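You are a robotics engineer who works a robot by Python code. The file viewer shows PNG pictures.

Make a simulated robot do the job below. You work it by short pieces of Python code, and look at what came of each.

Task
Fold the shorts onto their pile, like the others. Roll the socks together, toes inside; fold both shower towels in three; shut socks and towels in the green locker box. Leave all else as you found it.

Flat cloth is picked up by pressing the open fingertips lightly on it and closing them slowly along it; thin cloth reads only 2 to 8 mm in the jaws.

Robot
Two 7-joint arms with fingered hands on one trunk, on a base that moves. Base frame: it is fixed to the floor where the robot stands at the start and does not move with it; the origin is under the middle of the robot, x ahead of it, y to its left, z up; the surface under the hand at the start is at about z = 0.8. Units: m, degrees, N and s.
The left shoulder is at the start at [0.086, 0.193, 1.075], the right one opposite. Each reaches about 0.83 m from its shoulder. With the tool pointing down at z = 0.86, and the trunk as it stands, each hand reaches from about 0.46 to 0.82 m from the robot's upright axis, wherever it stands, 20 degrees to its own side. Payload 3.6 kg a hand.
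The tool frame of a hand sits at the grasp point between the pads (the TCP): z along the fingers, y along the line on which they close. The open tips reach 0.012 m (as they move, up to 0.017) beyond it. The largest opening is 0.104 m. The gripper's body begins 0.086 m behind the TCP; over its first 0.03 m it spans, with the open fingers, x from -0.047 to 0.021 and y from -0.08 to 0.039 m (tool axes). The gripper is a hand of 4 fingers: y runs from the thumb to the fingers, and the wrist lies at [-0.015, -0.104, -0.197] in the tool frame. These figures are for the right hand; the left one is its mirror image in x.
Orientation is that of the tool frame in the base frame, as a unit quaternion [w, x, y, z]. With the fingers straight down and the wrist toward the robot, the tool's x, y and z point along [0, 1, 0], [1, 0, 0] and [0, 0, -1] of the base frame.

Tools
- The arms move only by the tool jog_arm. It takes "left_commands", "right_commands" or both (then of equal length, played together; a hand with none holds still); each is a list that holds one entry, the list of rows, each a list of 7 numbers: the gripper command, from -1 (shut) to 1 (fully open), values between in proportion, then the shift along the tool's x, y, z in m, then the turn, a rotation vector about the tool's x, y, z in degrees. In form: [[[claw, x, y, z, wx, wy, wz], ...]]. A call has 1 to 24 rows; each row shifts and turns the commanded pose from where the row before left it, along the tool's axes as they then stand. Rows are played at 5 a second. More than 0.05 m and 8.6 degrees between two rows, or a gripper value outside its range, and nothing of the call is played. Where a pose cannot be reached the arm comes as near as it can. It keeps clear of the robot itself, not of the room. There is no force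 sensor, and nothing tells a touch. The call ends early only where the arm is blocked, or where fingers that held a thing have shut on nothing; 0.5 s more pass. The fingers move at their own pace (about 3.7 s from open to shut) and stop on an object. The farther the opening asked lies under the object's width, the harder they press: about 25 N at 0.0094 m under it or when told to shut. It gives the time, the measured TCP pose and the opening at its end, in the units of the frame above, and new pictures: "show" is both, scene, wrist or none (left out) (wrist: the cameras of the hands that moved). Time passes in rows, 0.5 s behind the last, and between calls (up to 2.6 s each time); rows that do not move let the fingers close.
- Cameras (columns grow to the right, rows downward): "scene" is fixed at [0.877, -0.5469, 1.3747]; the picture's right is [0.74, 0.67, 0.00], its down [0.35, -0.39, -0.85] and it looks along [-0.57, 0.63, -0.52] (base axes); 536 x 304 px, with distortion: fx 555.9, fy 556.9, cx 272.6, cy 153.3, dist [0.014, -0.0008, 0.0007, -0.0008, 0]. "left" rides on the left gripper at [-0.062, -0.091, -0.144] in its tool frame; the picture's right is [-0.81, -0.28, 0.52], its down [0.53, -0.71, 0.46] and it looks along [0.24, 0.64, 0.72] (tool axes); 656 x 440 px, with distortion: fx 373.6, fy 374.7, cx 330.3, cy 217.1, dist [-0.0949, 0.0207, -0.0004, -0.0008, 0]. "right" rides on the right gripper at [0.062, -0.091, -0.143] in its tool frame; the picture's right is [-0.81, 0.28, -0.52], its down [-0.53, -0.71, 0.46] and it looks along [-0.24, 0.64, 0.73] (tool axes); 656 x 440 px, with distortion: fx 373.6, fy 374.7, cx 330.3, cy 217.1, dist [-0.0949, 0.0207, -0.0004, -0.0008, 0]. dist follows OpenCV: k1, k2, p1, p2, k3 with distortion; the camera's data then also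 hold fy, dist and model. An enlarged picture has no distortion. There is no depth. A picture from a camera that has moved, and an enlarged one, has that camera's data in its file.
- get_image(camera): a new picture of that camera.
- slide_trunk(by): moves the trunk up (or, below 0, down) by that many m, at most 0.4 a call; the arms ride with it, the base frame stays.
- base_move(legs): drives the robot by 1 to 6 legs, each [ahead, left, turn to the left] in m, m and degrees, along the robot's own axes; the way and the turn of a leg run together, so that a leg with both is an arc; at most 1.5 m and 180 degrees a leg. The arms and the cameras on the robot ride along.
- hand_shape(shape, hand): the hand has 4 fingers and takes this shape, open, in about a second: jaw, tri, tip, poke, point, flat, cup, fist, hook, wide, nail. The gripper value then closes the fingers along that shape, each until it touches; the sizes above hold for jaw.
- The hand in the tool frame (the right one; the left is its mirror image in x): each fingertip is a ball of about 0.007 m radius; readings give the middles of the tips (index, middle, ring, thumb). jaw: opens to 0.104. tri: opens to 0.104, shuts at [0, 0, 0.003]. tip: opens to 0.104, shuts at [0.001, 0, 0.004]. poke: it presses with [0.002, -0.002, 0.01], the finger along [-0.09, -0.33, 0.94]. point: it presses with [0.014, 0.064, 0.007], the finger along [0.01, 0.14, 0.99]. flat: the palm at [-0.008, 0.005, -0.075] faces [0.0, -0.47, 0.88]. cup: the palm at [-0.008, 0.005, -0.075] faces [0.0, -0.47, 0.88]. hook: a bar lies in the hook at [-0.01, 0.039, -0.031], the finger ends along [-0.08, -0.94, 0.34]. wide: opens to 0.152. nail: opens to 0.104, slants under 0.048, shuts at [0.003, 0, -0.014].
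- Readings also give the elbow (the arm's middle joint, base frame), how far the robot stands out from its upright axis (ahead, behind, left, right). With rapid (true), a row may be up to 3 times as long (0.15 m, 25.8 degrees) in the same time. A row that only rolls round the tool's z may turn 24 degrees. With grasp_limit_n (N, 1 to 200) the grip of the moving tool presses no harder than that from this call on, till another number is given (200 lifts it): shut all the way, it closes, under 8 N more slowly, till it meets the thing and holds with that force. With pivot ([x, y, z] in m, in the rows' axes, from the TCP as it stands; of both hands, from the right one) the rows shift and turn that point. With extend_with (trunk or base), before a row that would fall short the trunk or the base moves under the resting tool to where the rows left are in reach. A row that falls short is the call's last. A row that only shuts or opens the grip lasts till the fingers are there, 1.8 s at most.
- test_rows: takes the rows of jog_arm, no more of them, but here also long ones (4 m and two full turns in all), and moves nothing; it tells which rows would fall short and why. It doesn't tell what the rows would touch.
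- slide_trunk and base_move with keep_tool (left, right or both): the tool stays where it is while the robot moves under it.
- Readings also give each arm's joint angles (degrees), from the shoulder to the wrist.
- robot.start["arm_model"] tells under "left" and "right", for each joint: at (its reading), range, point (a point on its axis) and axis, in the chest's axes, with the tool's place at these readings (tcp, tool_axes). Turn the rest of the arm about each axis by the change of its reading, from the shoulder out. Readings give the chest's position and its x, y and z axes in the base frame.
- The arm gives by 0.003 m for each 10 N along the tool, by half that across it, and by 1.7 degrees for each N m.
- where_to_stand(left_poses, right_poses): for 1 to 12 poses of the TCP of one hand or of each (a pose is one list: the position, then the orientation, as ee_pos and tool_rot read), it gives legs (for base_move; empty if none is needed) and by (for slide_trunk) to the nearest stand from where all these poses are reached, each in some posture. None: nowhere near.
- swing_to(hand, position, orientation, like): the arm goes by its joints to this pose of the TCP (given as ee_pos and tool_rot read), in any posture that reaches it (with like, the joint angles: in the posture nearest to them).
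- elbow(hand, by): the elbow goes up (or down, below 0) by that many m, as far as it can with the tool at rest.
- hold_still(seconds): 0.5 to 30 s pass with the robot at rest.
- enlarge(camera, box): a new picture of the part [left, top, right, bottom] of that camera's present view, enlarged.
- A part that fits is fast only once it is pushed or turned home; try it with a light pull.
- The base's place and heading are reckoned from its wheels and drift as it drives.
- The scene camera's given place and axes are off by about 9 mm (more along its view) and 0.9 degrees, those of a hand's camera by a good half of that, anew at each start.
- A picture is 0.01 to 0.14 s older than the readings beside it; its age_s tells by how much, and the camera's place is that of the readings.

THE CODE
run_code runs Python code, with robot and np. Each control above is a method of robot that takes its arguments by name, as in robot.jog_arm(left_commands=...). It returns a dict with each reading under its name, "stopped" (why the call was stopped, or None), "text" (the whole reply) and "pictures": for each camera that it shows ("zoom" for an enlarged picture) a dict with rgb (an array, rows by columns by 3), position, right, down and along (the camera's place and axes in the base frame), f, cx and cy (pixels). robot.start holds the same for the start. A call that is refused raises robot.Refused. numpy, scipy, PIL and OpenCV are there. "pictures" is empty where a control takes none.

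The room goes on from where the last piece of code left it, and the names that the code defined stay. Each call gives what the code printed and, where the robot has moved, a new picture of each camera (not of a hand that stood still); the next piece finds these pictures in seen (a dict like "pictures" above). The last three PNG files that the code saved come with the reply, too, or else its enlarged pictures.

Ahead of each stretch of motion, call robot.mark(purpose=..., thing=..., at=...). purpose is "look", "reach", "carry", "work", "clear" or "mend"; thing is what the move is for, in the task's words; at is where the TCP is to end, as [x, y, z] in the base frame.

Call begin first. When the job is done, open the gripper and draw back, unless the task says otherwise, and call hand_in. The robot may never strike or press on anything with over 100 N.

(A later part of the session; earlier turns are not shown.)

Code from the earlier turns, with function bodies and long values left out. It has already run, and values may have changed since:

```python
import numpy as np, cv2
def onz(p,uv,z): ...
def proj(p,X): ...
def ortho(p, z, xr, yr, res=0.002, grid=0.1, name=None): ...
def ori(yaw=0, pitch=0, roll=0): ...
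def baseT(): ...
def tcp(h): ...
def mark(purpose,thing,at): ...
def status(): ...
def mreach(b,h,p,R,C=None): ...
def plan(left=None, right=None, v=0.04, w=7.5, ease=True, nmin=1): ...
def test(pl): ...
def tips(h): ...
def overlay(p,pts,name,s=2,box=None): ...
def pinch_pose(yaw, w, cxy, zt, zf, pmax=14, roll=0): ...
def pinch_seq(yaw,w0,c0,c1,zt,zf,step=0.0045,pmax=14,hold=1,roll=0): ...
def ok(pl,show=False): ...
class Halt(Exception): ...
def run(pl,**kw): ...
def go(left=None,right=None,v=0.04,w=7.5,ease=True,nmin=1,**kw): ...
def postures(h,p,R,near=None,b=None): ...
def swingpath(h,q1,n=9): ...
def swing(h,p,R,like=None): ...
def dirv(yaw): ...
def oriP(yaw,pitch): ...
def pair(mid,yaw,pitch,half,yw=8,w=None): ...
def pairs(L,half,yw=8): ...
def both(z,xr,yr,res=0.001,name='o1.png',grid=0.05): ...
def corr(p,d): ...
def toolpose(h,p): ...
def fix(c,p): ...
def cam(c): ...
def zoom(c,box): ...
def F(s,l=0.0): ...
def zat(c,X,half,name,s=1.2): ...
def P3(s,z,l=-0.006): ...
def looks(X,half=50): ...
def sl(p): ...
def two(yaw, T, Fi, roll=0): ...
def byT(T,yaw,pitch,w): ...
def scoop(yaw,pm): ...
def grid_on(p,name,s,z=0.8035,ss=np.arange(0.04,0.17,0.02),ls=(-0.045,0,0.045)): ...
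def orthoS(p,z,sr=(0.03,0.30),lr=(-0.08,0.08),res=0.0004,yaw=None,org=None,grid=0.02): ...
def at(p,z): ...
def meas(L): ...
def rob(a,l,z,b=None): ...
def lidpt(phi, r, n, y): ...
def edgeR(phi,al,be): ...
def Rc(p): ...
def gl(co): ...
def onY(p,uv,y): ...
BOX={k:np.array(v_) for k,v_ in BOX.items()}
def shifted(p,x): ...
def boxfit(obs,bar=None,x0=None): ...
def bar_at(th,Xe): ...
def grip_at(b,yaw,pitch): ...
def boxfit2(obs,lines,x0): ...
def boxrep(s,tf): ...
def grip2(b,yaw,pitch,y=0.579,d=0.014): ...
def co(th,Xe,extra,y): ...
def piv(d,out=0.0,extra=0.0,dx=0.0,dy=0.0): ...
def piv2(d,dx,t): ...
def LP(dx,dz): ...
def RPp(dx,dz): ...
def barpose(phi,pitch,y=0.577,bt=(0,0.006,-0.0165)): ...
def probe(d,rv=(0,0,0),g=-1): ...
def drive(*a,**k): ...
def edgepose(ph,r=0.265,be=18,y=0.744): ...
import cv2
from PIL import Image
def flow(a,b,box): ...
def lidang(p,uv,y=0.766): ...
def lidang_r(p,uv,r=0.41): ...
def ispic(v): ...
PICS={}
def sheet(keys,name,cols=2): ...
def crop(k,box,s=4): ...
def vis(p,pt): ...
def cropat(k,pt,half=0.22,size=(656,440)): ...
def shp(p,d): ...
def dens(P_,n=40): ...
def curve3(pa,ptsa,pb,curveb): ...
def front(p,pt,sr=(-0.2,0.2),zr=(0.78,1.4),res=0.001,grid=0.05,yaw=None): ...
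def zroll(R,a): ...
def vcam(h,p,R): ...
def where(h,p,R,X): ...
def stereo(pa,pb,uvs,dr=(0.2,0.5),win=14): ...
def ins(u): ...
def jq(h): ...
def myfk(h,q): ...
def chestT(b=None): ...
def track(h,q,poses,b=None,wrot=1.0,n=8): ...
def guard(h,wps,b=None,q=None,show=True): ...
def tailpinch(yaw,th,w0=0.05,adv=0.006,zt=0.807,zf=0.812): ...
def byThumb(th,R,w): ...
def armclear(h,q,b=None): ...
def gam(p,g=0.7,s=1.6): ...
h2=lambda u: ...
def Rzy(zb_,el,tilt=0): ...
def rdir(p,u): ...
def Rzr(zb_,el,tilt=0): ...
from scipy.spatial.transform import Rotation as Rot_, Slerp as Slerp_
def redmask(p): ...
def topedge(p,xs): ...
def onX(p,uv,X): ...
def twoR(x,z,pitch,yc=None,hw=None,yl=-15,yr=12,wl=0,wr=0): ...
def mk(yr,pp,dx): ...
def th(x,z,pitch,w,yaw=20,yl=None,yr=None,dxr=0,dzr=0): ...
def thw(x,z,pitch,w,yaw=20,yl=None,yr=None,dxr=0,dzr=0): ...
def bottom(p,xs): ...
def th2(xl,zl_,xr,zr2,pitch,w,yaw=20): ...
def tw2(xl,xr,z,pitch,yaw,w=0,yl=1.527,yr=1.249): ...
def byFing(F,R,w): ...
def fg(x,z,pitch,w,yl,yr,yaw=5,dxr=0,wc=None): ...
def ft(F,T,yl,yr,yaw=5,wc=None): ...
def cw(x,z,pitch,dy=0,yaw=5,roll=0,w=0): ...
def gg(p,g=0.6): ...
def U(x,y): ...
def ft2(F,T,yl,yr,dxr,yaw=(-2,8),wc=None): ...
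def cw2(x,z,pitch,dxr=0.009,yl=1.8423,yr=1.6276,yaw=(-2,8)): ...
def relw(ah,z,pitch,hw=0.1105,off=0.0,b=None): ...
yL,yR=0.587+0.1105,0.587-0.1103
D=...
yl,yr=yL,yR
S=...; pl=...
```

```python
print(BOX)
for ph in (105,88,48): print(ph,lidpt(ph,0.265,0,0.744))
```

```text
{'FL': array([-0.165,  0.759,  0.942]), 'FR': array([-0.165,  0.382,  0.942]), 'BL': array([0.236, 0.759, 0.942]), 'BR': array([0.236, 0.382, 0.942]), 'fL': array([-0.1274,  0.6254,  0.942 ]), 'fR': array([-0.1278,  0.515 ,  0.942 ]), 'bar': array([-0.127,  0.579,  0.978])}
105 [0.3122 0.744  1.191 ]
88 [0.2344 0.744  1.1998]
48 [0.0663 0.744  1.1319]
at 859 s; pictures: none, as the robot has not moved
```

```python
HG=np.array([0.259,0.935]); EDGE=-0.215
for bb in [(-0.5555,0.676,-20),(-0.545,0.70,-20),(-0.53,0.72,-20)]:
    b=np.array(bb,float); print(bb)
    cur=relw(0.613,1.02,-8,b=b)[0]
    W=[cur,((-0.01,0.9,1.02),ori(5,0),0),((-0.02,1.09,0.93),ori(15,0),0),((0.0,1.09,0.815),ori(15,0),0),((0.0,1.05,0.99),ori(12,0),0),((0.16,0.64,0.99),ori(-10,6),0),((0.175,0.62,0.825),ori(-15,6),0),((0.15,0.66,1.0),ori(-20,10),0)]
    c,q=guard('left',W,b)
    print([int(mreach(b,'left',*edgepose(ph,0.265,be,0.753))) for ph,be in ((105,30),(100,29),(88,26),(70,22),(48,18))],[int(mreach(b,'right',*barpose(ph,pp,0.586))) for ph,pp in ((48,9),(25,5),(0,0))])
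```

```text
(-0.5555, 0.676, -20)
left clear [0.321, 0.299, 0.277, 0.213, 0.284, 0.315, 0.208, 0.314] margin [28, 18, 22, 25, 18, 29, 44, 28] last q [142.  49. -98.  92.  68. -62.  49.] [-0.133  0.96   1.142]
[44, 57, 63, 44, 35] [17, 22, 23]
(-0.545, 0.7, -20)
left clear [0.317, 0.301, 0.275, 0.211, 0.28, 0.314, 0.208, 0.313] margin [28, 17, 22, 25, 18, 29, 44, 28] last q [142.  47. -98.  93.  66. -63.  53.] [-0.117  0.971  1.146]
[51, 60, 59, 40, 31] [21, 23, 19]
(-0.53, 0.72, -20)
left clear [0.312, 0.302, 0.272, 0.213, 0.272, 0.31, 0.211, 0.31] margin [28, 13, 20, 24, 17, 29, 43, 28] last q [142.  45. -98.  95.  65. -65.  57.] [-0.099  0.981  1.149]
[57, 61, 54, 36, 27] [20, 22, 15]
at 859 s; pictures: none, as the robot has not moved
```

```python
mark('reach','socks',(-0.03,1.085,0.94))
r=drive((-0.55,0.69,-20))
status()
W=[(np.array([0.02,0.78,1.03]),ori(-5,-4),0.08),(np.array([-0.02,0.97,1.0]),ori(8,0),0.10),(np.array([-0.03,1.085,0.94]),ori(15,0),0.104)]
guard('left',W)
pl=plan(left=W,v=0.04,w=6)
if ok(pl): run(pl)
PICS['l']=cam('left')
ortho(PICS['l'],0.825,(-0.15,0.15),(0.94,1.26),0.0004,0.02,'b.png')
```

```text
legs [[0.025, 0.111, -20.4]] base [ -0.5522   0.6882 -19.7   ]
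t 860.8 base [ -0.5522   0.6882 -19.7   ] chest [-0.487   0.667   1.0885] trunk [-0.307, 0.229]
left [0.062  0.581  1.0198] z [-0.125   0.0599 -0.9903] y [ 0.8945 -0.425  -0.1386] w 0.0589 q [142.2, 32.7, -89.7, 84.4, 83.3, -81.8, 47.2] elb [-0.1081  0.8876  1.165 ]
right [-0.0145  0.3736  1.0199] z [-0.1351  0.0347 -0.9902] y [ 0.9537 -0.2665 -0.1394] w 0.0601 q [138.4, 33.6, -83.7, 85.2, 79.5, -85.6, 47.3] elb [-0.3377  0.2495  1.1489]
left clear [0.318, 0.285, 0.28] margin [21, 18, 21] last q [149. 115. -94. 118.  67. -82.  36.] [-0.392  1.152  1.032]
left at [-0.0311  1.0848  0.94  ] err [-1.1 -0.2  0. ] mm 0.3 deg, width 0.1026
at 864 s; pictures: scene, right, left, b.png
```

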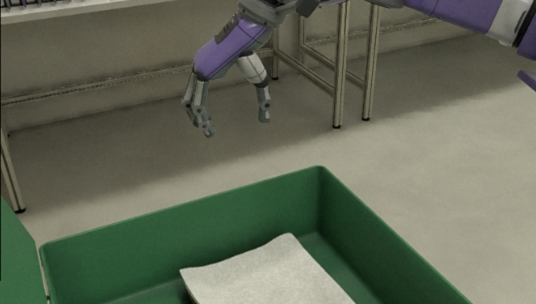

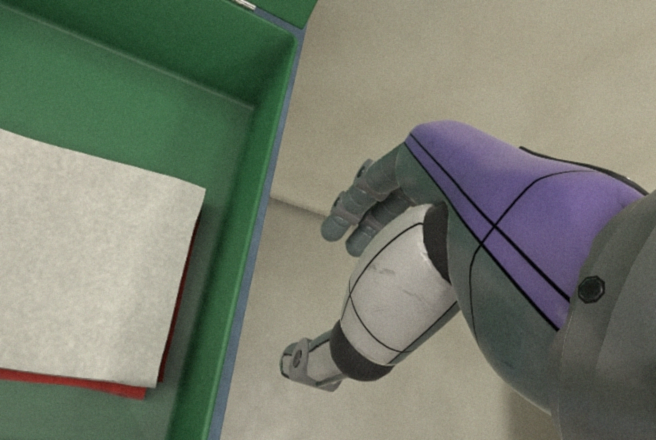

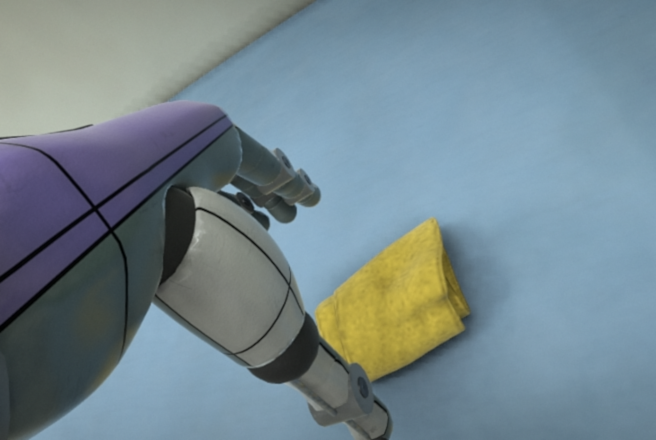

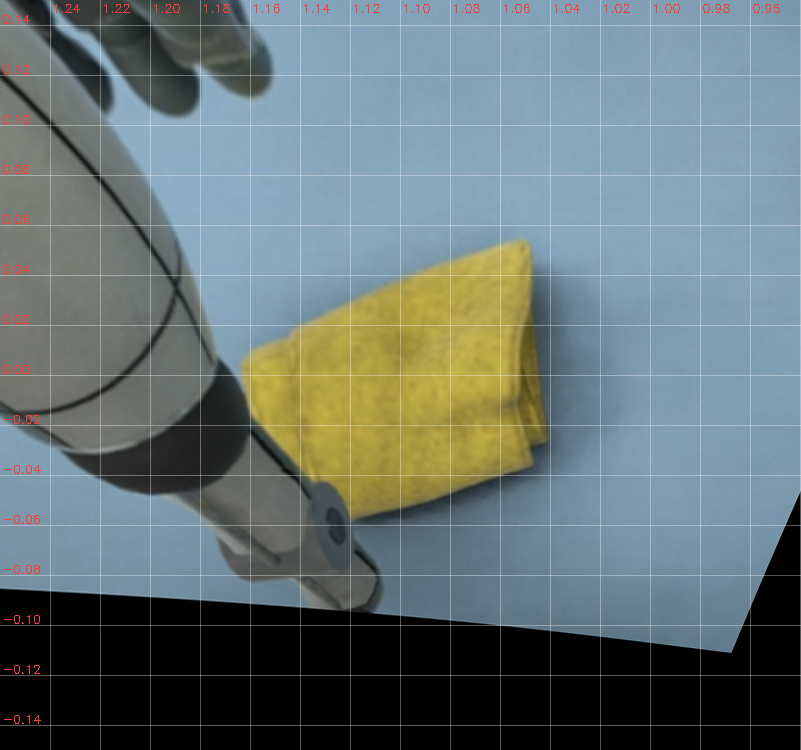

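```python
za=zoom('left',[290,190,520,400])
Image.fromarray(gam(za,0.8,1.5)).save('a.png')
ks=[k for k in PICS]; print(ks[-60:])
p=PICS['l_t'] 
im=PICS['r_u']['rgb']
print(PICS['l']['position'])
```

```text
['zb', 'zc', 'W0[left]', 'W0[right]', 'zA', 'zB', 'zC', 'W1[left]', 'W1[right]', 'zL', 'zR', 'zL2', 'W2[left]', 'W2[right]', 'zq', 'zq2', 'W3[left]', 'W3[right]', 'V1', 'V1z', 'V1c', 'V2', 'V2c', 'V3', 'V3c', 'V4', 'V4c', 'V1s', 'V2s', 'V4d', 'V5', 'V5c', 'V6c', 'H1[left]', 'H1[right]', 'zr1', 'F1[left]', 'F1[right]', 'T1[left]', 'T1[right]', 'F2[left]', 'F2[right]', 'F3[left]', 'F3[right]', 'WF[left]', 'WF[right]', 'D0[left]', 'D0[right]', 'zRa', 'zLa', 'zRb', 'l', 'r', 's', 'l_t', 'r_t', 'l_u', 'r_u', 'l_b', 'r_b']
[-0.103   1.0015  1.0796]
at 864 s; pictures: a.png
```

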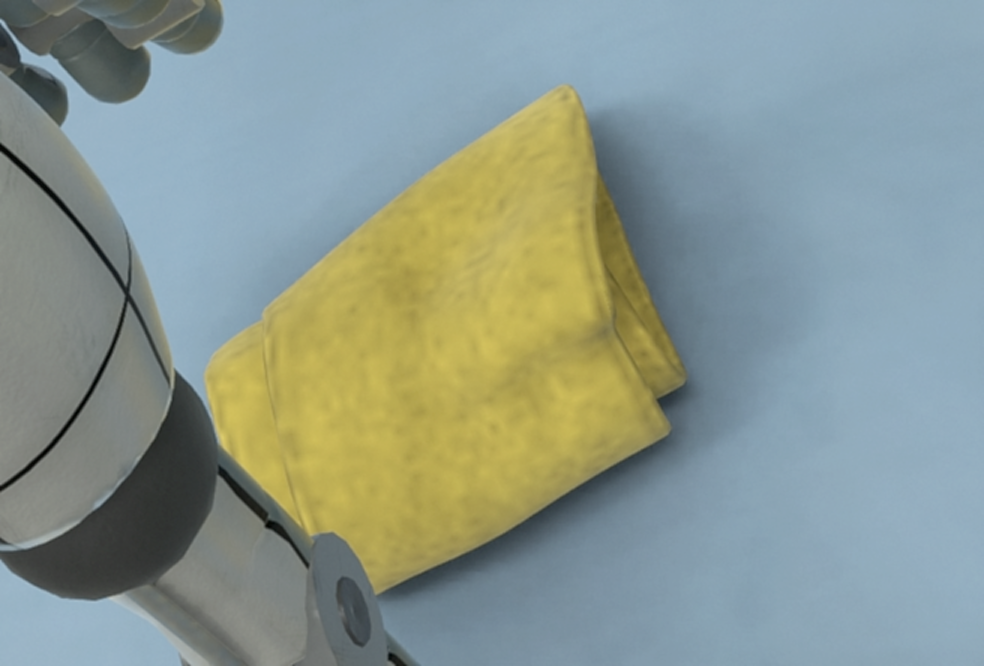

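```python
def yel(p):
    a=p['rgb'].astype(int); return (a[...,0]>a[...,2]*1.7+10)&(a[...,1]>a[...,2]*1.5+10)&(a[...,1]>a[...,0]*0.75)
out=[]
for i,k in enumerate(PICS):
    p=PICS[k]
    if isinstance(p,dict) and 'rgb' in p:
        n=int(yel(p).sum())
        if n>1500: out.append((i,k,n))
print(out)
```

```text
[(1, 'seen[right]', 2276), (4, 'S0[right]', 5686), (5, 'S0[left]', 5040), (6, 'zl', 74061), (7, 'zr', 29021), (10, 'P[right]', 5686), (11, 'P[left]', 5040), (14, 'A1[right]', 3808), (17, 'z2', 19201), (18, 'z3', 4232), (33, 'A4[left]', 17885), (34, 'B[left]', 17507), (66, 'A15[left]', 45367), (67, 'A15[right]', 51850), (68, 'zlT', 74061), (69, 'zrT', 80670), (70, 'A16[left]', 36401), (71, 'A16[right]', 18318), (72, 'A17[left]', 47013), (73, 'A17[right]', 25755), (74, 'A18[left]', 33925), (75, 'A18[right]', 27653), (76, 'A19[left]', 27626), (77, 'A19[right]', 19689), (78, 'A20[left]', 19849), (79, 'A20[right]', 11141), (80, 'A21[left]', 19940), (81, 'A21[right]', 25061), (82, 'zr_', 131108), (83, 'zl_', 65957), (84, 'A22[left]', 32917), (85, 'A22[right]', 14523), (86, 'A23[left]', 19284), (87, 'A23[right]', 17684), (88, 'A24[left]', 4050), (89, 'A24[right]', 13707), (92, 'cands[1]', 3808), (96, 'cands[5]', 5040), (97, 'REF[left]', 6618), (98, 'REF[right]', 6836), (128, 'start_right', 5686), (129, 'start_left', 5040), (178, 'D0[right]', 2278), (182, 'l', 13944)]
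at 864 s; pictures: none, as the robot has not moved
```

```python
def crop(k,pad=30):
    p=PICS[k]; m=yel(p); n,lab,st,_=cv2.connectedComponentsWithStats(m.astype('uint8')); i=1+np.argmax(st[1:,4]); x,y,w,h=st[i,:4]
    cx,cy=x+w/2,y+h/2; s=max(w/656,h/440)*1.3
    M=np.array([[1/s,0,328-cx/s],[0,1/s,220-cy/s]]); im=cv2.warpAffine(p['rgb'],M,(656,440),flags=cv2.INTER_CUBIC)
    cv2.putText(im,k+' '+str(np.round(p['position'],2)),(5,20),cv2.FONT_HERSHEY_SIMPLEX,0.6,(255,0,0),2); return dict(rgb=im)
sheet([crop(k) for k in ['A23[left]','A23[right]','A24[left]','A24[right]','REF[left]','REF[right]','D0[right]','r_u']],'a.png',cols=3)
```

```text
at 864 s; pictures: a.png
```

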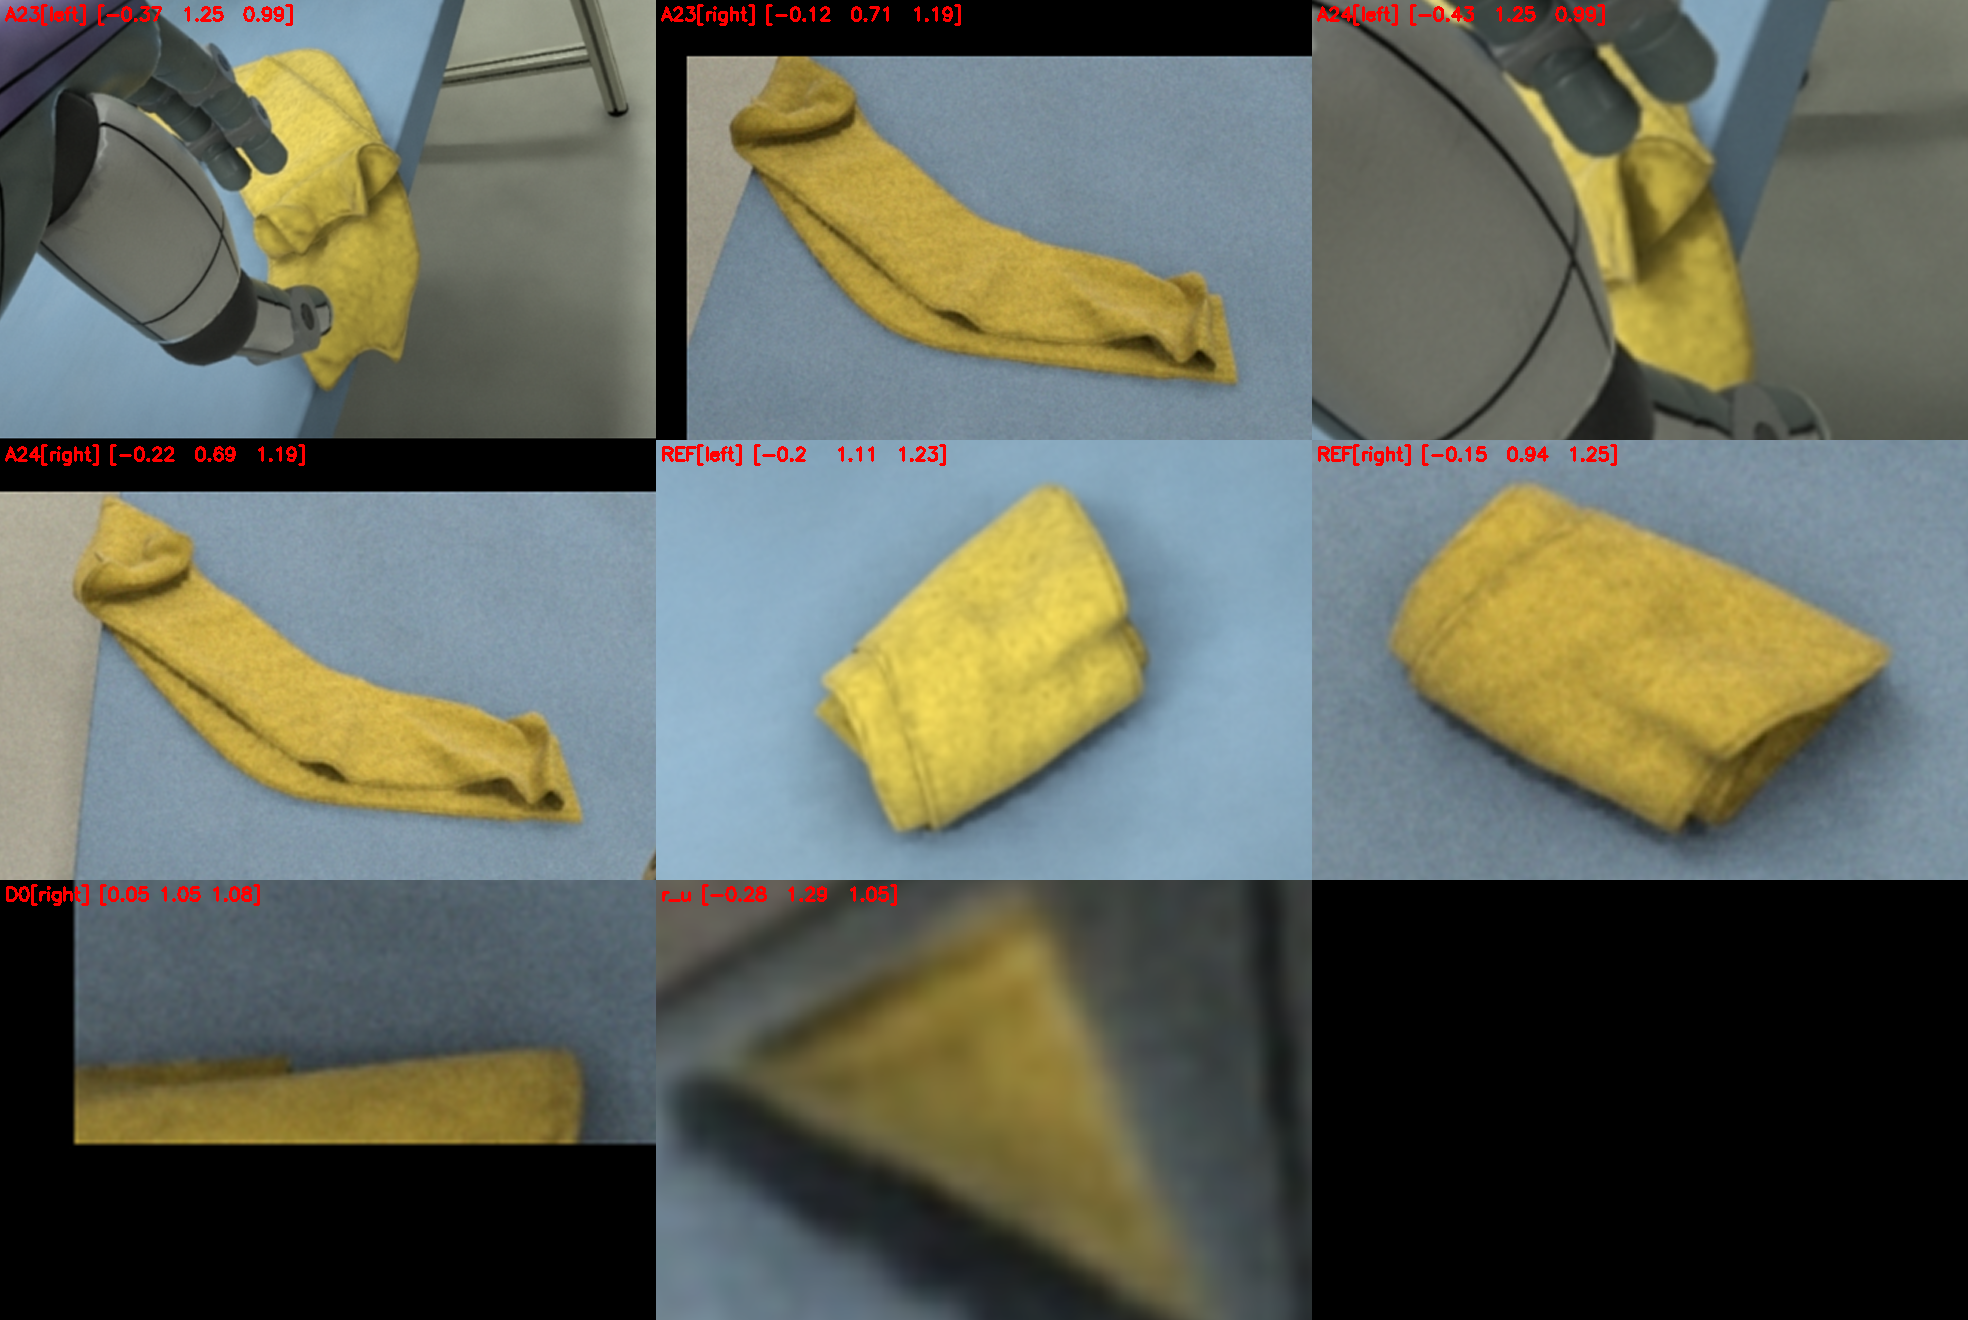

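```python
def Z(x,y): return (x/1.5,y/1.5)
far=np.array([onz(za,Z(*u),0.821) for u in [(268,310),(350,232),(420,177),(490,133),(556,88)]])
near=np.array([onz(za,Z(*u),0.819) for u in [(380,593),(480,546),(570,490),(665,436)]])
print(np.round(far,4),np.round(near,4))
ends=np.array([onz(za,Z(*u),0.83) for u in [(215,420),(272,420),(610,300),(640,380)]]); print(np.round(ends,4))
yw=19; u_=dirv(yw); v_=dirv(yw+90)
print('far',far[:,:2]@u_,far[:,:2]@v_); print('near',near[:,:2]@u_,near[:,:2]@v_); print('ends',ends[:,:2]@v_)
```

```text
[[0.0184 1.144  0.821 ]
 [0.0339 1.1167 0.821 ]
 [0.0434 1.0942 0.821 ]
 [0.0495 1.0729 0.821 ]
 [0.0561 1.0532 0.821 ]] [[-0.0569  1.121   0.819 ]
 [-0.0507  1.095   0.819 ]
 [-0.0425  1.0721  0.819 ]
 [-0.0353  1.0492  0.819 ]]
[[-0.0114  1.1571  0.83  ]
 [-0.015   1.1402  0.83  ]
 [-0.0068  1.0513  0.83  ]
 [-0.0257  1.0493  0.83  ]]
far [0.3899 0.3956 0.3973 0.3961 0.3959] [1.0757 1.0448 1.0205 0.9983 0.9776]
near [0.3112 0.3086 0.3088 0.3082] [1.0784 1.0518 1.0276 1.0035]
ends [1.0978 1.083  0.9962 1.0005]
at 864 s; pictures: none, as the robot has not moved
```

```python
c=0.3525*u_+1.037*v_; print(c)
RS=ori(19,0)
W=[(np.r_[c,0.875],RS,0.104),(np.r_[c,0.8145],RS,0.104)]
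guard('left',W)
pl=plan(left=W,v=0.018,w=4)
if ok(pl):
    mark('reach','socks',W[-1][0]); run(pl,grasp_limit_n=8)
print(tips('left'))
```

```text
[-0.0043  1.0953]
left clear [0.255, 0.209] margin [26, 28] last q [ 142.  113. -114.  112.   54.  -59.   49.] [-0.386  1.152  1.036]
left at [-0.0052  1.0952  0.8143] err [-0.9 -0.1 -0.2] mm 0.2 deg, width 0.1026
[[ 0.0515  1.1081  0.8124]
 [ 0.047   1.1247  0.8104]
 [ 0.0411  1.1408  0.8151]
 [-0.0623  1.076   0.8121]]
at 867 s; pictures: scene, left
```

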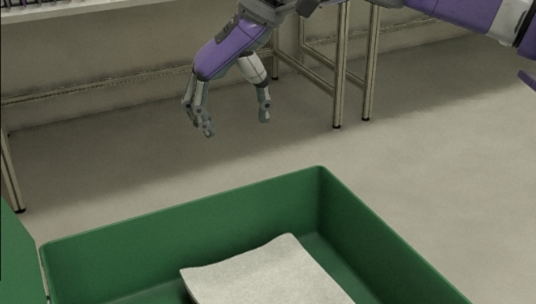

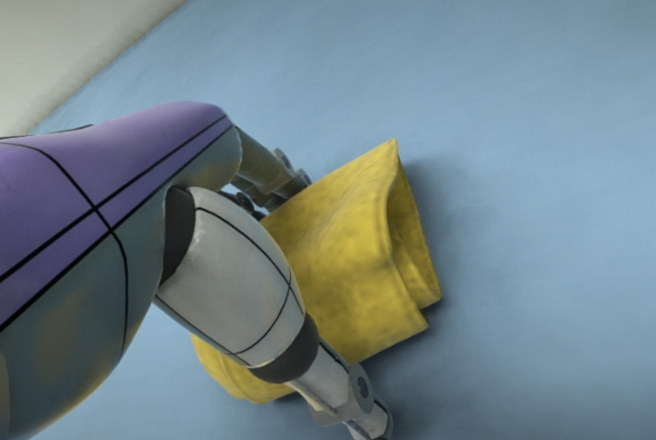

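```python
pl=plan(left=[(np.r_[c,0.8135],RS,0.042)],nmin=12,ease=False)
run(pl,grasp_limit_n=8)
print(tips('left'))
za=zoom('left',[180,110,500,420]); Image.fromarray(gam(za,0.8,1.3)).save('a.png')
```

```text
left at [-0.0052  1.095   0.8139] err [-0.9 -0.3  0.4] mm 0.2 deg, width 0.0367
[[ 0.0201  1.0979  0.8097]
 [ 0.0174  1.1146  0.8112]
 [ 0.0098  1.1281  0.8142]
 [-0.0242  1.0886  0.8119]]
at 871 s; pictures: scene, left, a.png
```

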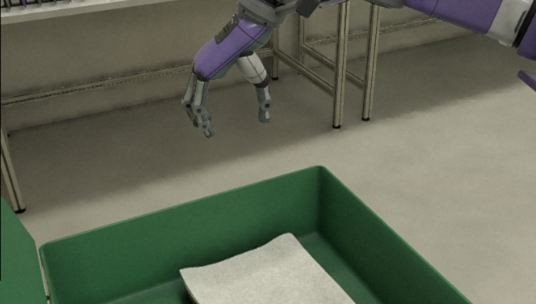

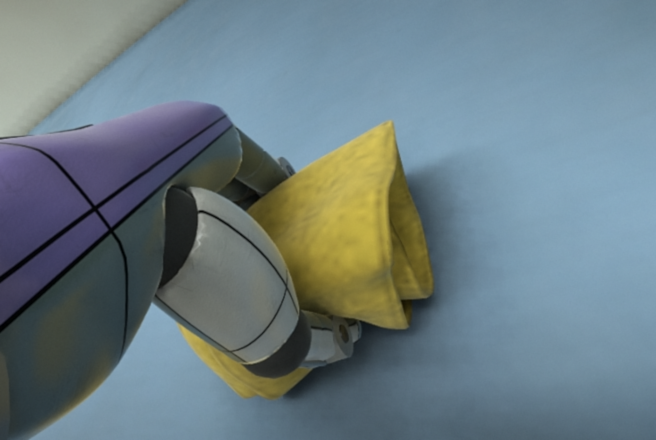

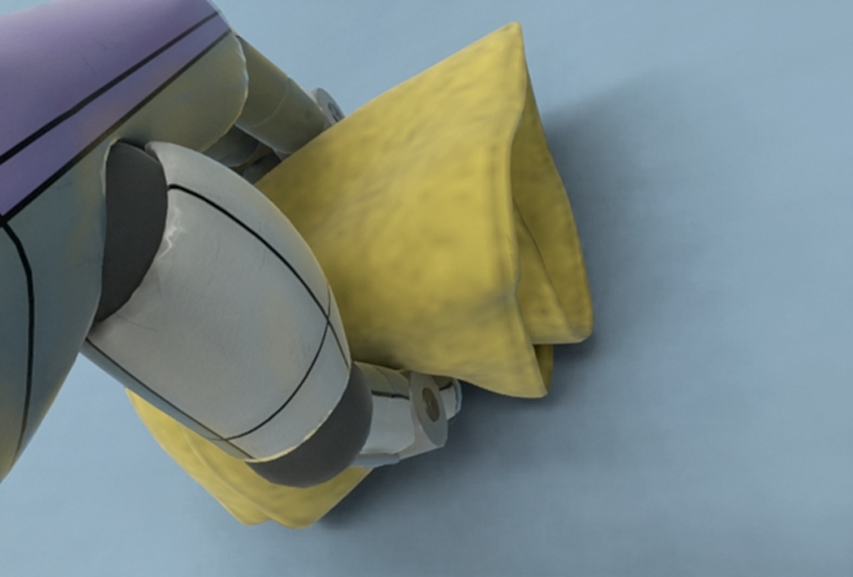

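```python
WS=0.032
pl=plan(left=[(np.r_[c,0.8138],RS,WS)],nmin=3,ease=False)
run(pl,grasp_limit_n=8)
W=[(np.r_[c,0.85],RS,WS),(np.r_[c+np.array([0.0,-0.02]),0.92],ori(16,0),WS)]
pl=plan(left=W,v=0.014,w=4)
if ok(pl):
    mark('carry','socks',(0.1,0.6,0.86)); run(pl,grasp_limit_n=8)
za=zoom('left',[180,110,500,440]); Image.fromarray(gam(za,0.8,1.3)).save('a.png')
```

```text
left at [-0.0052  1.095   0.8139] err [-0.9 -0.3  0.1] mm 0.2 deg, width 0.0289
left at [-0.0052  1.0747  0.9198] err [-0.9 -0.5 -0.2] mm 0.3 deg, width 0.0265
at 876 s; pictures: scene, left, a.png
```

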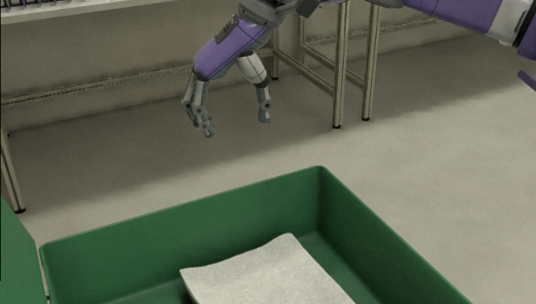

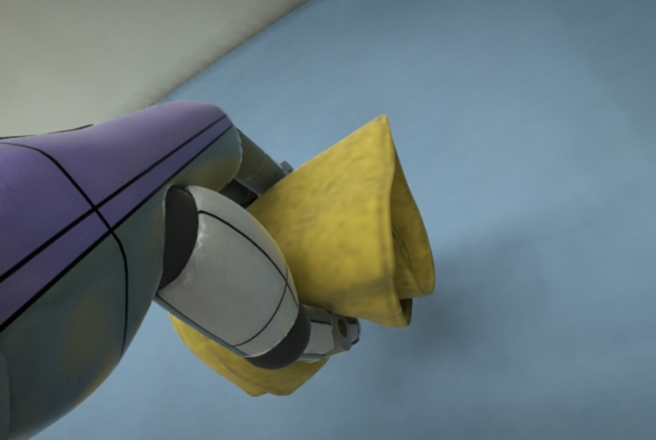

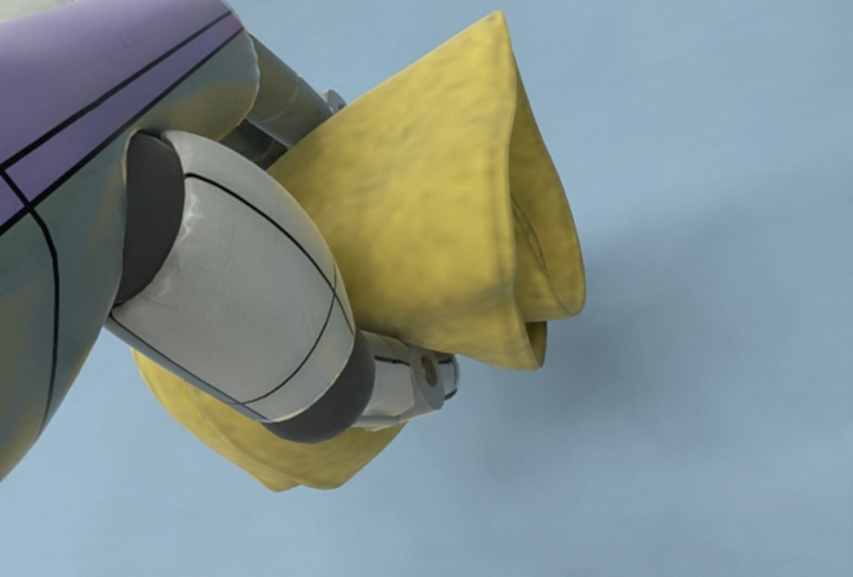

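```python
W=[(np.array([0.01,1.0,0.99]),ori(12,0),WS),(np.array([0.07,0.82,1.02]),ori(4,3),WS),(np.array([0.135,0.66,1.0]),ori(-3,6),WS),(np.array([0.16,0.62,0.955]),ori(-4,8),WS)]
guard('left',W)
pl=plan(left=W,v=0.03,w=5)
if ok(pl): run(pl,grasp_limit_n=8)
PICS['l']=cam('left');PICS['r']=cam('right')
zs=zoom('scene',[0,100,300,304])
sheet([gg(zs,0.7),PICS['r']],'a.png')
```

```text
left clear [0.286, 0.313, 0.312, 0.303] margin [21, 23, 30, 35] last q [135.  36. -96.  85.  57. -73.  71.] [-0.102  0.901  1.125]
left at [0.1598 0.6193 0.9548] err [-0.2 -0.7 -0.2] mm 0.3 deg, width 0.0265
at 884 s; pictures: scene, left, a.png
```

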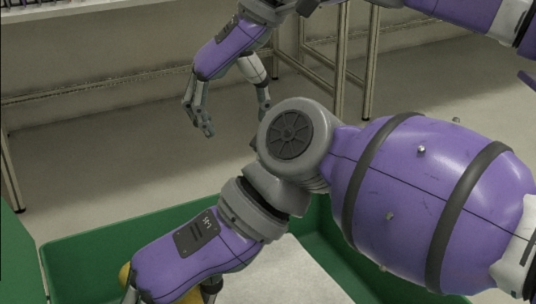

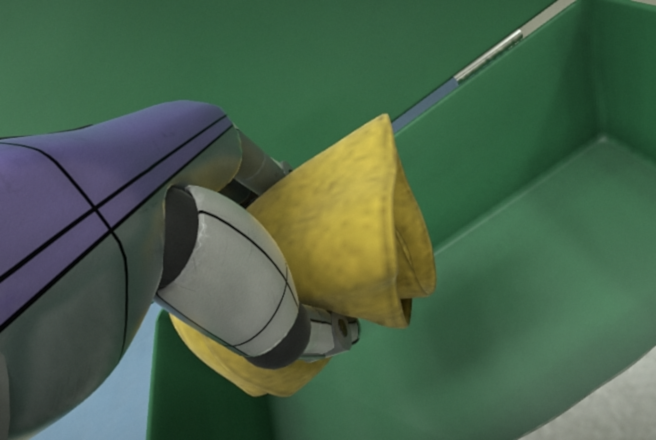

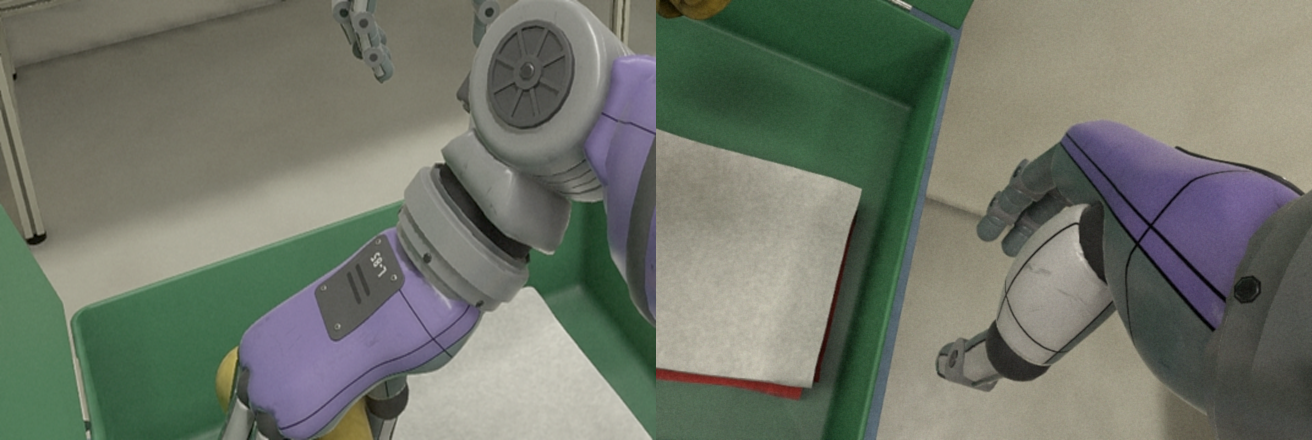

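```python
for u in [(602,138),(440,252)]: print('floor/back',np.round(onz(PICS['l'],u,0.807),4))
for u in [(654,347),(525,438)]: print('white far',np.round(onz(PICS['l'],u,0.84),4))
for u in [(456,78),(521,34)]: print('hinge',np.round(onz(PICS['l'],u,0.9355),4))
print('rim L',np.round(onz(PICS['l'],(160,312),0.932),4),np.round(onz(PICS['l'],(146,435),0.932),4))
for u in [(205,188),(3,130)]: print('white far R',np.round(onz(PICS['r'],u,0.84),4))
print('rim R',np.round(onz(PICS['r'],(298,35),0.932),4),np.round(onz(PICS['r'],(212,435),0.932),4))
W=[(np.array([0.176,0.60,0.89]),ori(-1,6),WS),(np.array([0.178,0.595,0.83]),ori(0,3),WS),(np.array([0.178,0.595,0.821]),ori(0,2),WS)]
guard('left',W); pl=plan(left=W,v=0.018,w=4); print(ok(pl,True))
```

```text
floor/back [0.2482 0.4044 0.807 ]
floor/back [0.2455 0.5686 0.807 ]
white far [0.0957 0.505  0.84  ]
white far [0.0888 0.5862 0.84  ]
hinge [0.2574 0.4943 0.9355]
hinge [0.2539 0.4466 0.9355]
rim L [0.2499 0.7693 0.932 ] [0.1569 0.7733 0.932 ]
white far R [0.1054 0.4332 0.84  ]
white far R [0.0954 0.608  0.84  ]
rim R [0.2565 0.3994 0.932 ] [-0.096   0.3937  0.932 ]
left clear [0.272, 0.216, 0.208] margin [41, 47, 47] last q [ 122.   26. -100.   68.   55.  -65.   74.] [-0.092  0.847  1.064]
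left 9 rows, margins [39, 40, 41, 42, 43, 44, 45, 47, 48]
True
at 884 s; pictures: scene
```

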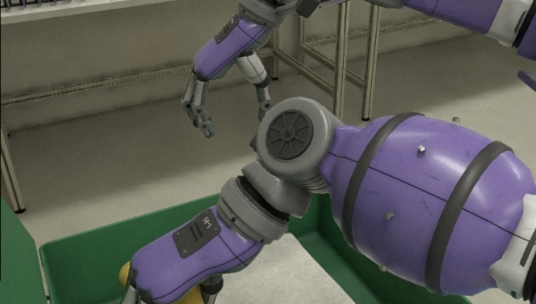

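```python
RP=ori(0,2)
W=[(np.array([0.168,0.60,0.89]),ori(-1,6),WS),(np.array([0.169,0.595,0.835]),ori(0,3),WS),(np.array([0.169,0.595,0.821]),RP,WS)]
pl=plan(left=W,v=0.016,w=4)
mark('carry','socks',W[-1][0]); run(pl,grasp_limit_n=8)
pl=plan(left=[(np.array([0.169,0.595,0.8215]),RP,0.098)],nmin=13,ease=False)
mark('clear','socks',(0.16,0.61,0.96)); run(pl)
print(tips('left'))
```

```text
left at [0.1686 0.5949 0.8213] err [-0.4 -0.1  0.3] mm 0.0 deg, width 0.0265
left at [0.1687 0.5951 0.821 ] err [-0.3  0.1 -0.5] mm 0.1 deg, width 0.0979
[[0.2236 0.5893 0.8181]
 [0.2245 0.6057 0.8184]
 [0.2255 0.623  0.8231]
 [0.1131 0.5957 0.8162]]
at 892 s; pictures: scene, left
```

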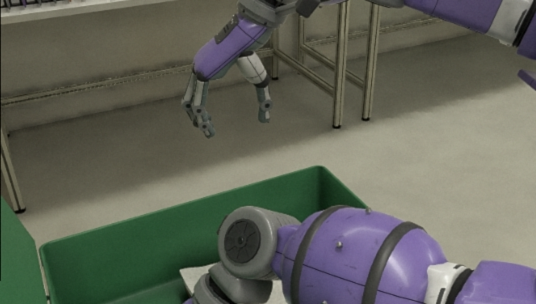

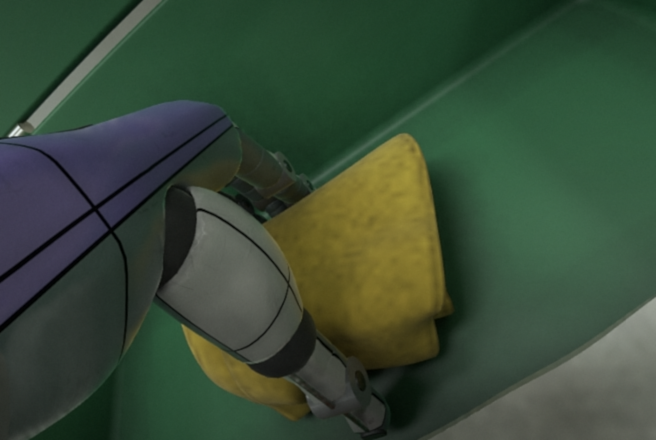

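```python
W=[(np.array([0.171,0.595,0.87]),RP,0.098),(np.array([0.16,0.61,0.93]),ori(-2,3),0.09),(np.array([0.135,0.65,0.99]),ori(-12,4),0.075)]
guard('left',W)
pl=plan(left=W,v=0.022,w=5)
if ok(pl): run(pl)
PICS['l']=cam('left');PICS['r']=cam('right');PICS['s']=cam('scene')
p=proj(PICS['l'],np.array([0.17,0.6,0.825])); print(p)
za=zoom('left',[int(p[0]-110),int(max(0,p[1]-80)),int(min(656,p[0]+110)),int(min(440,p[1]+80))])
p=proj(PICS['r'],np.array([0.17,0.6,0.825])); print(p)
zb=zoom('right',[0,0,200,140])
sheet([gg(za,0.7),gg(zb,0.7)],'a.png')
```

```text
left clear [0.26, 0.297, 0.308] margin [44, 38, 33] last q [137.  43. -91.  90.  66. -74.  58.] [-0.114  0.94   1.135]
left at [0.1344 0.6506 0.9893] err [-0.6  0.6 -0.7] mm 0.1 deg, width 0.0776
[458.7888 287.8976]
[55.2183 81.5464]
at 898 s; pictures: scene, left, a.png
```

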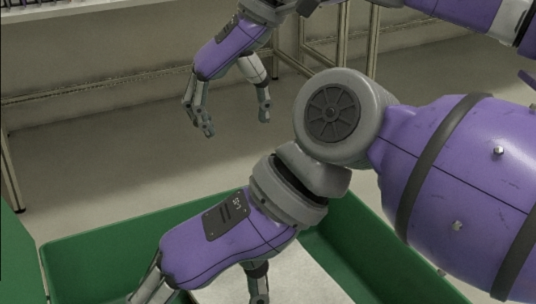

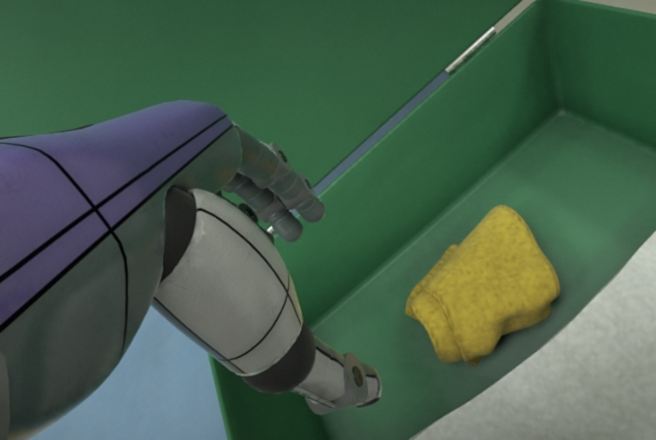

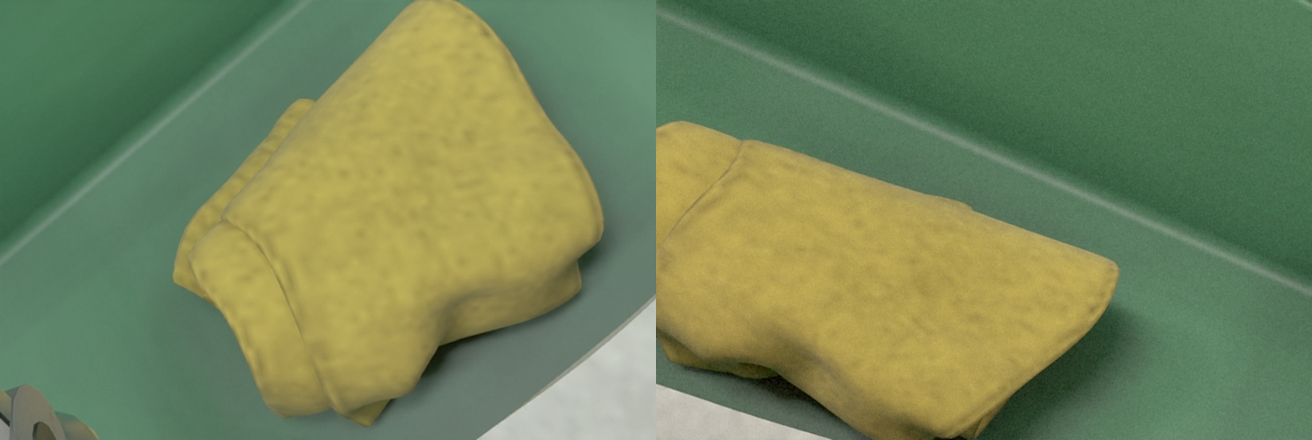

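```python
HG=np.array([0.2575,0.9355]); YE=0.751
def ep(ph,be,w=0,dy=0,r=0.265,al=0):
    return (lidpt(ph,r,0.002,YE+dy),edgeR(ph,al,be),w)
p0,R0_=tcp('left'); pe=ep(105,30)
sl=Slerp_([0,1],Rot_.from_matrix([R0_,pe[1]]))
AP=[(np.array([0.15,0.76,1.07]),sl(0.35).as_matrix(),0.06),(np.array([0.24,0.85,1.15]),sl(0.75).as_matrix(),0.055),ep(105,30,0.05,0.075)]
c_,q=guard('left',AP+[ep(105,30,0.05,0)])
for sched in ([(105,30),(88,24),(70,16),(48,4),(35,-6),(25,-12),(18,-15)],[(105,30),(88,26),(70,22),(48,18),(35,10),(25,0),(18,-5)]):
    guard('left',[ep(*s) for s in sched],q=q)
    print([int(mreach(baseT(),'left',*ep(*s)[:2])) for s in sched])
for ph in (48,40,32,25,18,10,0):
    print(ph,np.round(lidpt(ph,0.3685,0.0425,0.585),3),[(pp,int(mreach(baseT(),'right',*barpose(ph,pp,0.585)))) for pp in (-25,-15,-8,0,9)])
```

```text
left clear [0.306, 0.302, 0.304, 0.306] margin [32, 36, 36, 35] last q [135.  46. -78.  51.  82. -34.  97.] [-0.118  0.955  1.129]
left clear [0.306, 0.29, 0.234, 0.176, 0.181, 0.172, 0.162] margin [35, 42, 38, 42, 45, 46, 48] last q [ 46.  68. -13.  96.   2.  54.  97.] [-0.256  1.093  0.962]
[47, 63, 47, 42, 41, 37, 37]
left clear [0.306, 0.288, 0.219, 0.084, 0.06, 0.057, 0.055] margin [35, 43, 16, 22, 34, 42, 47] last q [ 43.  36.  15.  97. -34.  59. 123.] [-0.277  0.996  0.837]
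[47, 61, 42, 33, 37, 39, 36]
48 [0.043 0.585 1.238] [(-25, -99), (-15, -99), (-8, -99), (0, 13), (9, 20)]
40 [0.003 0.585 1.205] [(-25, -99), (-15, 12), (-8, 15), (0, 18), (9, 21)]
32 [-0.032  0.585  1.167] [(-25, 11), (-15, 14), (-8, 16), (0, 20), (9, 22)]
25 [-0.059  0.585  1.13 ] [(-25, 13), (-15, 16), (-8, 19), (0, 22), (9, 24)]
18 [-0.08   0.585  1.09 ] [(-25, 18), (-15, 20), (-8, 22), (0, 23), (9, 25)]
10 [-0.098  0.585  1.041] [(-25, 20), (-15, 24), (-8, 25), (0, 26), (9, 21)]
0 [-0.111  0.585  0.978] [(-25, 26), (-15, 29), (-8, 28), (0, 21), (9, 14)]
at 898 s; pictures: none, as the robot has not moved
```

```python
pr0,RR0=tcp('right')
RW=[(np.array([-0.05,0.385,1.08]),ori(-10,-4),0.055),(np.array([-0.10,0.41,1.16]),ori(-3,2),0.05),(np.array([-0.125,0.43,1.215]),ori(3,4),0.045)]
guard('right',RW)
pl=plan(left=AP,right=RW,v=0.035,w=7)
if ok(pl,True):
    mark('reach','lid of the green locker box',pe[0]); run(pl)
status()
```

```text
right clear [0.397, 0.419, 0.424] margin [26, 19, 14] last q [156.  39. -69.  96.  95. -95.  39.] [-0.397  0.242  1.226]
left 15 rows, margins [36, 38, 39, 40, 41, 43, 46, 49, 53, 52, 54, 55, 56, 48, 43]
right 15 rows, margins [27, 28, 28, 26, 24, 24, 24, 22, 21, 21, 19, 18, 18, 15, 15]
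left at [0.3272 0.8264 1.1902] err [-0.8  0.4 -0.8] mm 0.1 deg, width 0.0507
right at [-0.1253  0.4296  1.2155] err [-0.3 -0.4  0.5] mm 0.3 deg, width 0.0449
t 901.5 base [ -0.5521   0.6885 -19.7   ] chest [-0.4872  0.6672  1.0897] trunk [-0.307, 0.229]
left [0.3272 0.8264 1.1902] z [ 0.4829 -0.8663 -0.128 ] y [ 0.8365  0.4995 -0.2252] w 0.0507 q [134.1, 51.0, -74.4, 46.2, 94.4, -36.5, 80.3] elb [-0.1284  0.9813  1.125 ]
right [-0.1253  0.4296  1.2155] z [ 0.0698  0.0081 -0.9975] y [0.9962 0.0514 0.0701] w 0.0449 q [155.1, 39.1, -67.5, 95.8, 94.5, -95.9, 39.3] elb [-0.3944  0.2417  1.223 ]
at 901 s; pictures: scene, right, left
```

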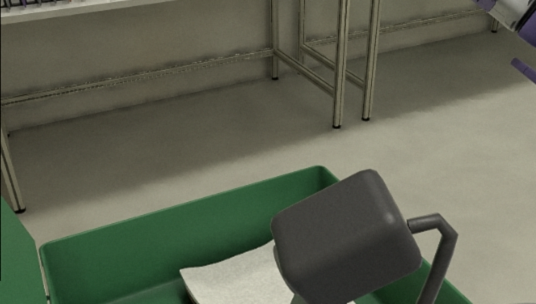

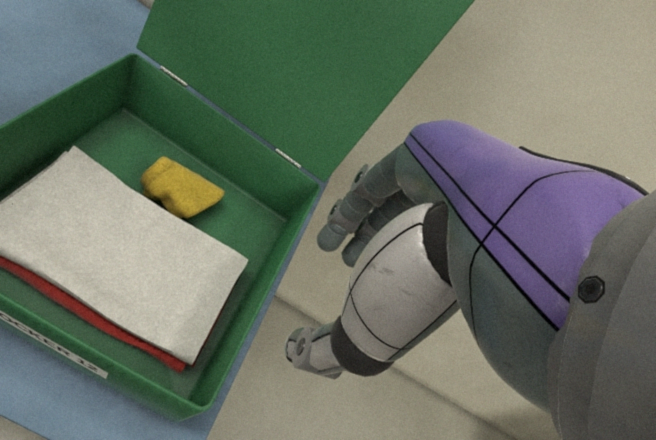

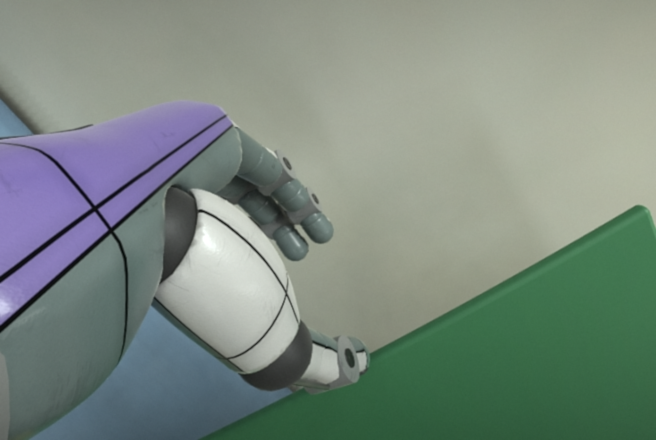

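```python
PICS['l']=cam('left');PICS['r']=cam('right'); PICS['r_in']=PICS['r']
for u in [(205,438),(420,330),(530,268),(637,206)]: print(lidang(PICS['l'],u,0.773))
def drawlid(p,ph,name=None,yl=0.773,yr=0.396):
    im=p['rgb'].copy()
    def line(a,b,col):
        P=np.array([proj(p,x) for x in np.linspace(a,b,30)]); 
        for x in P:
            if np.all(np.abs(x)<2000): cv2.circle(im,(int(round(x[0])),int(round(x[1]))),1,col,-1)
    for n in (0.0,):
        cs=[lidpt(ph,0.005,n,yl),lidpt(ph,0.403,n,yl),lidpt(ph,0.403,n,yr),lidpt(ph,0.005,n,yr)]
        for i in range(4): line(cs[i],cs[(i+1)%4],(255,0,0))
    line(lidpt(ph,0.3685,0.0425,0.53),lidpt(ph,0.3685,0.0425,0.64),(255,0,255))
    cs=[np.array(x) for x in [(-0.144,yl,0.932),(0.255,yl,0.932),(0.255,yr,0.932),(-0.144,yr,0.932)]]
    for i in range(4): line(cs[i],cs[(i+1)%4],(255,255,0))
    return dict(rgb=im)
sheet([drawlid(PICS['l'],105),drawlid(PICS['r'],105)],'a.png')
```

```text
(array([0.2962, 0.773 , 1.0626]), np.float64(107.0), np.float64(0.1329))
(array([0.3359, 0.773 , 1.2117]), np.float64(105.8), np.float64(0.2871))
(array([0.3529, 0.773 , 1.2711]), np.float64(105.9), np.float64(0.3488))
(array([0.3673, 0.773 , 1.3244]), np.float64(105.8), np.float64(0.4041))
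at 901 s; pictures: a.png
```

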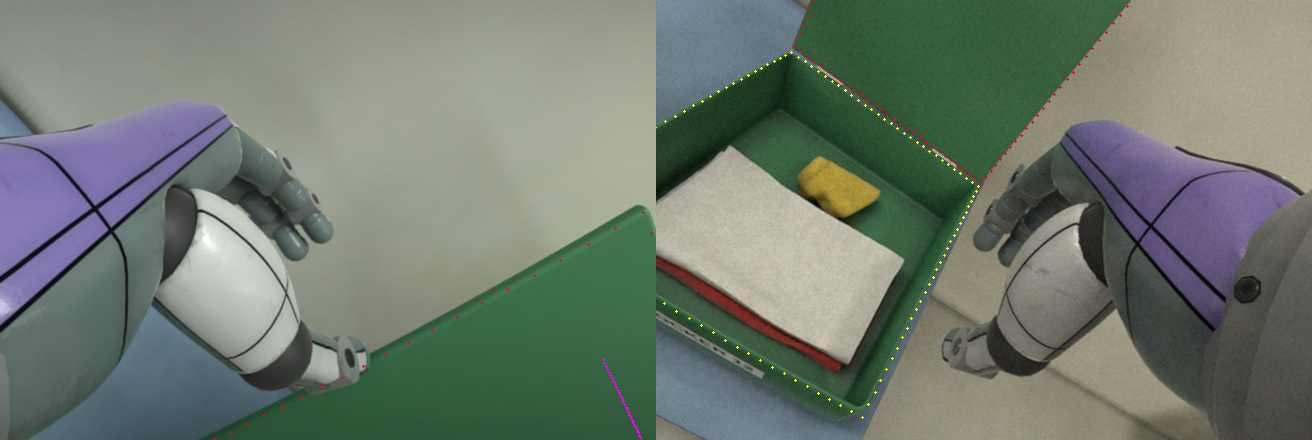

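```python
W=[ep(105,29,0.04,0.035),ep(105,28,0.03,0.0)]
pl=plan(left=W,v=0.014,w=4)
if ok(pl):
    mark('reach','lid of the green locker box',W[-1][0]); run(pl,grasp_limit_n=15)
    pl=plan(left=[ep(105,27,0,0)],nmin=7,ease=False); run(pl,grasp_limit_n=15)
print(tips('left'))
```

```text
left at [0.3277 0.7519 1.1902] err [-0.3  0.9 -0.8] mm 0.4 deg, width 0.0304
left at [0.3279 0.7517 1.1901] err [-0.1  0.7 -0.9] mm 0.2 deg, width 0.0113
[[0.3409 0.7534 1.1928]
 [0.3368 0.7553 1.1761]
 [0.3331 0.7576 1.1597]
 [0.3214 0.7472 1.1918]]
at 905 s; pictures: scene, left
```

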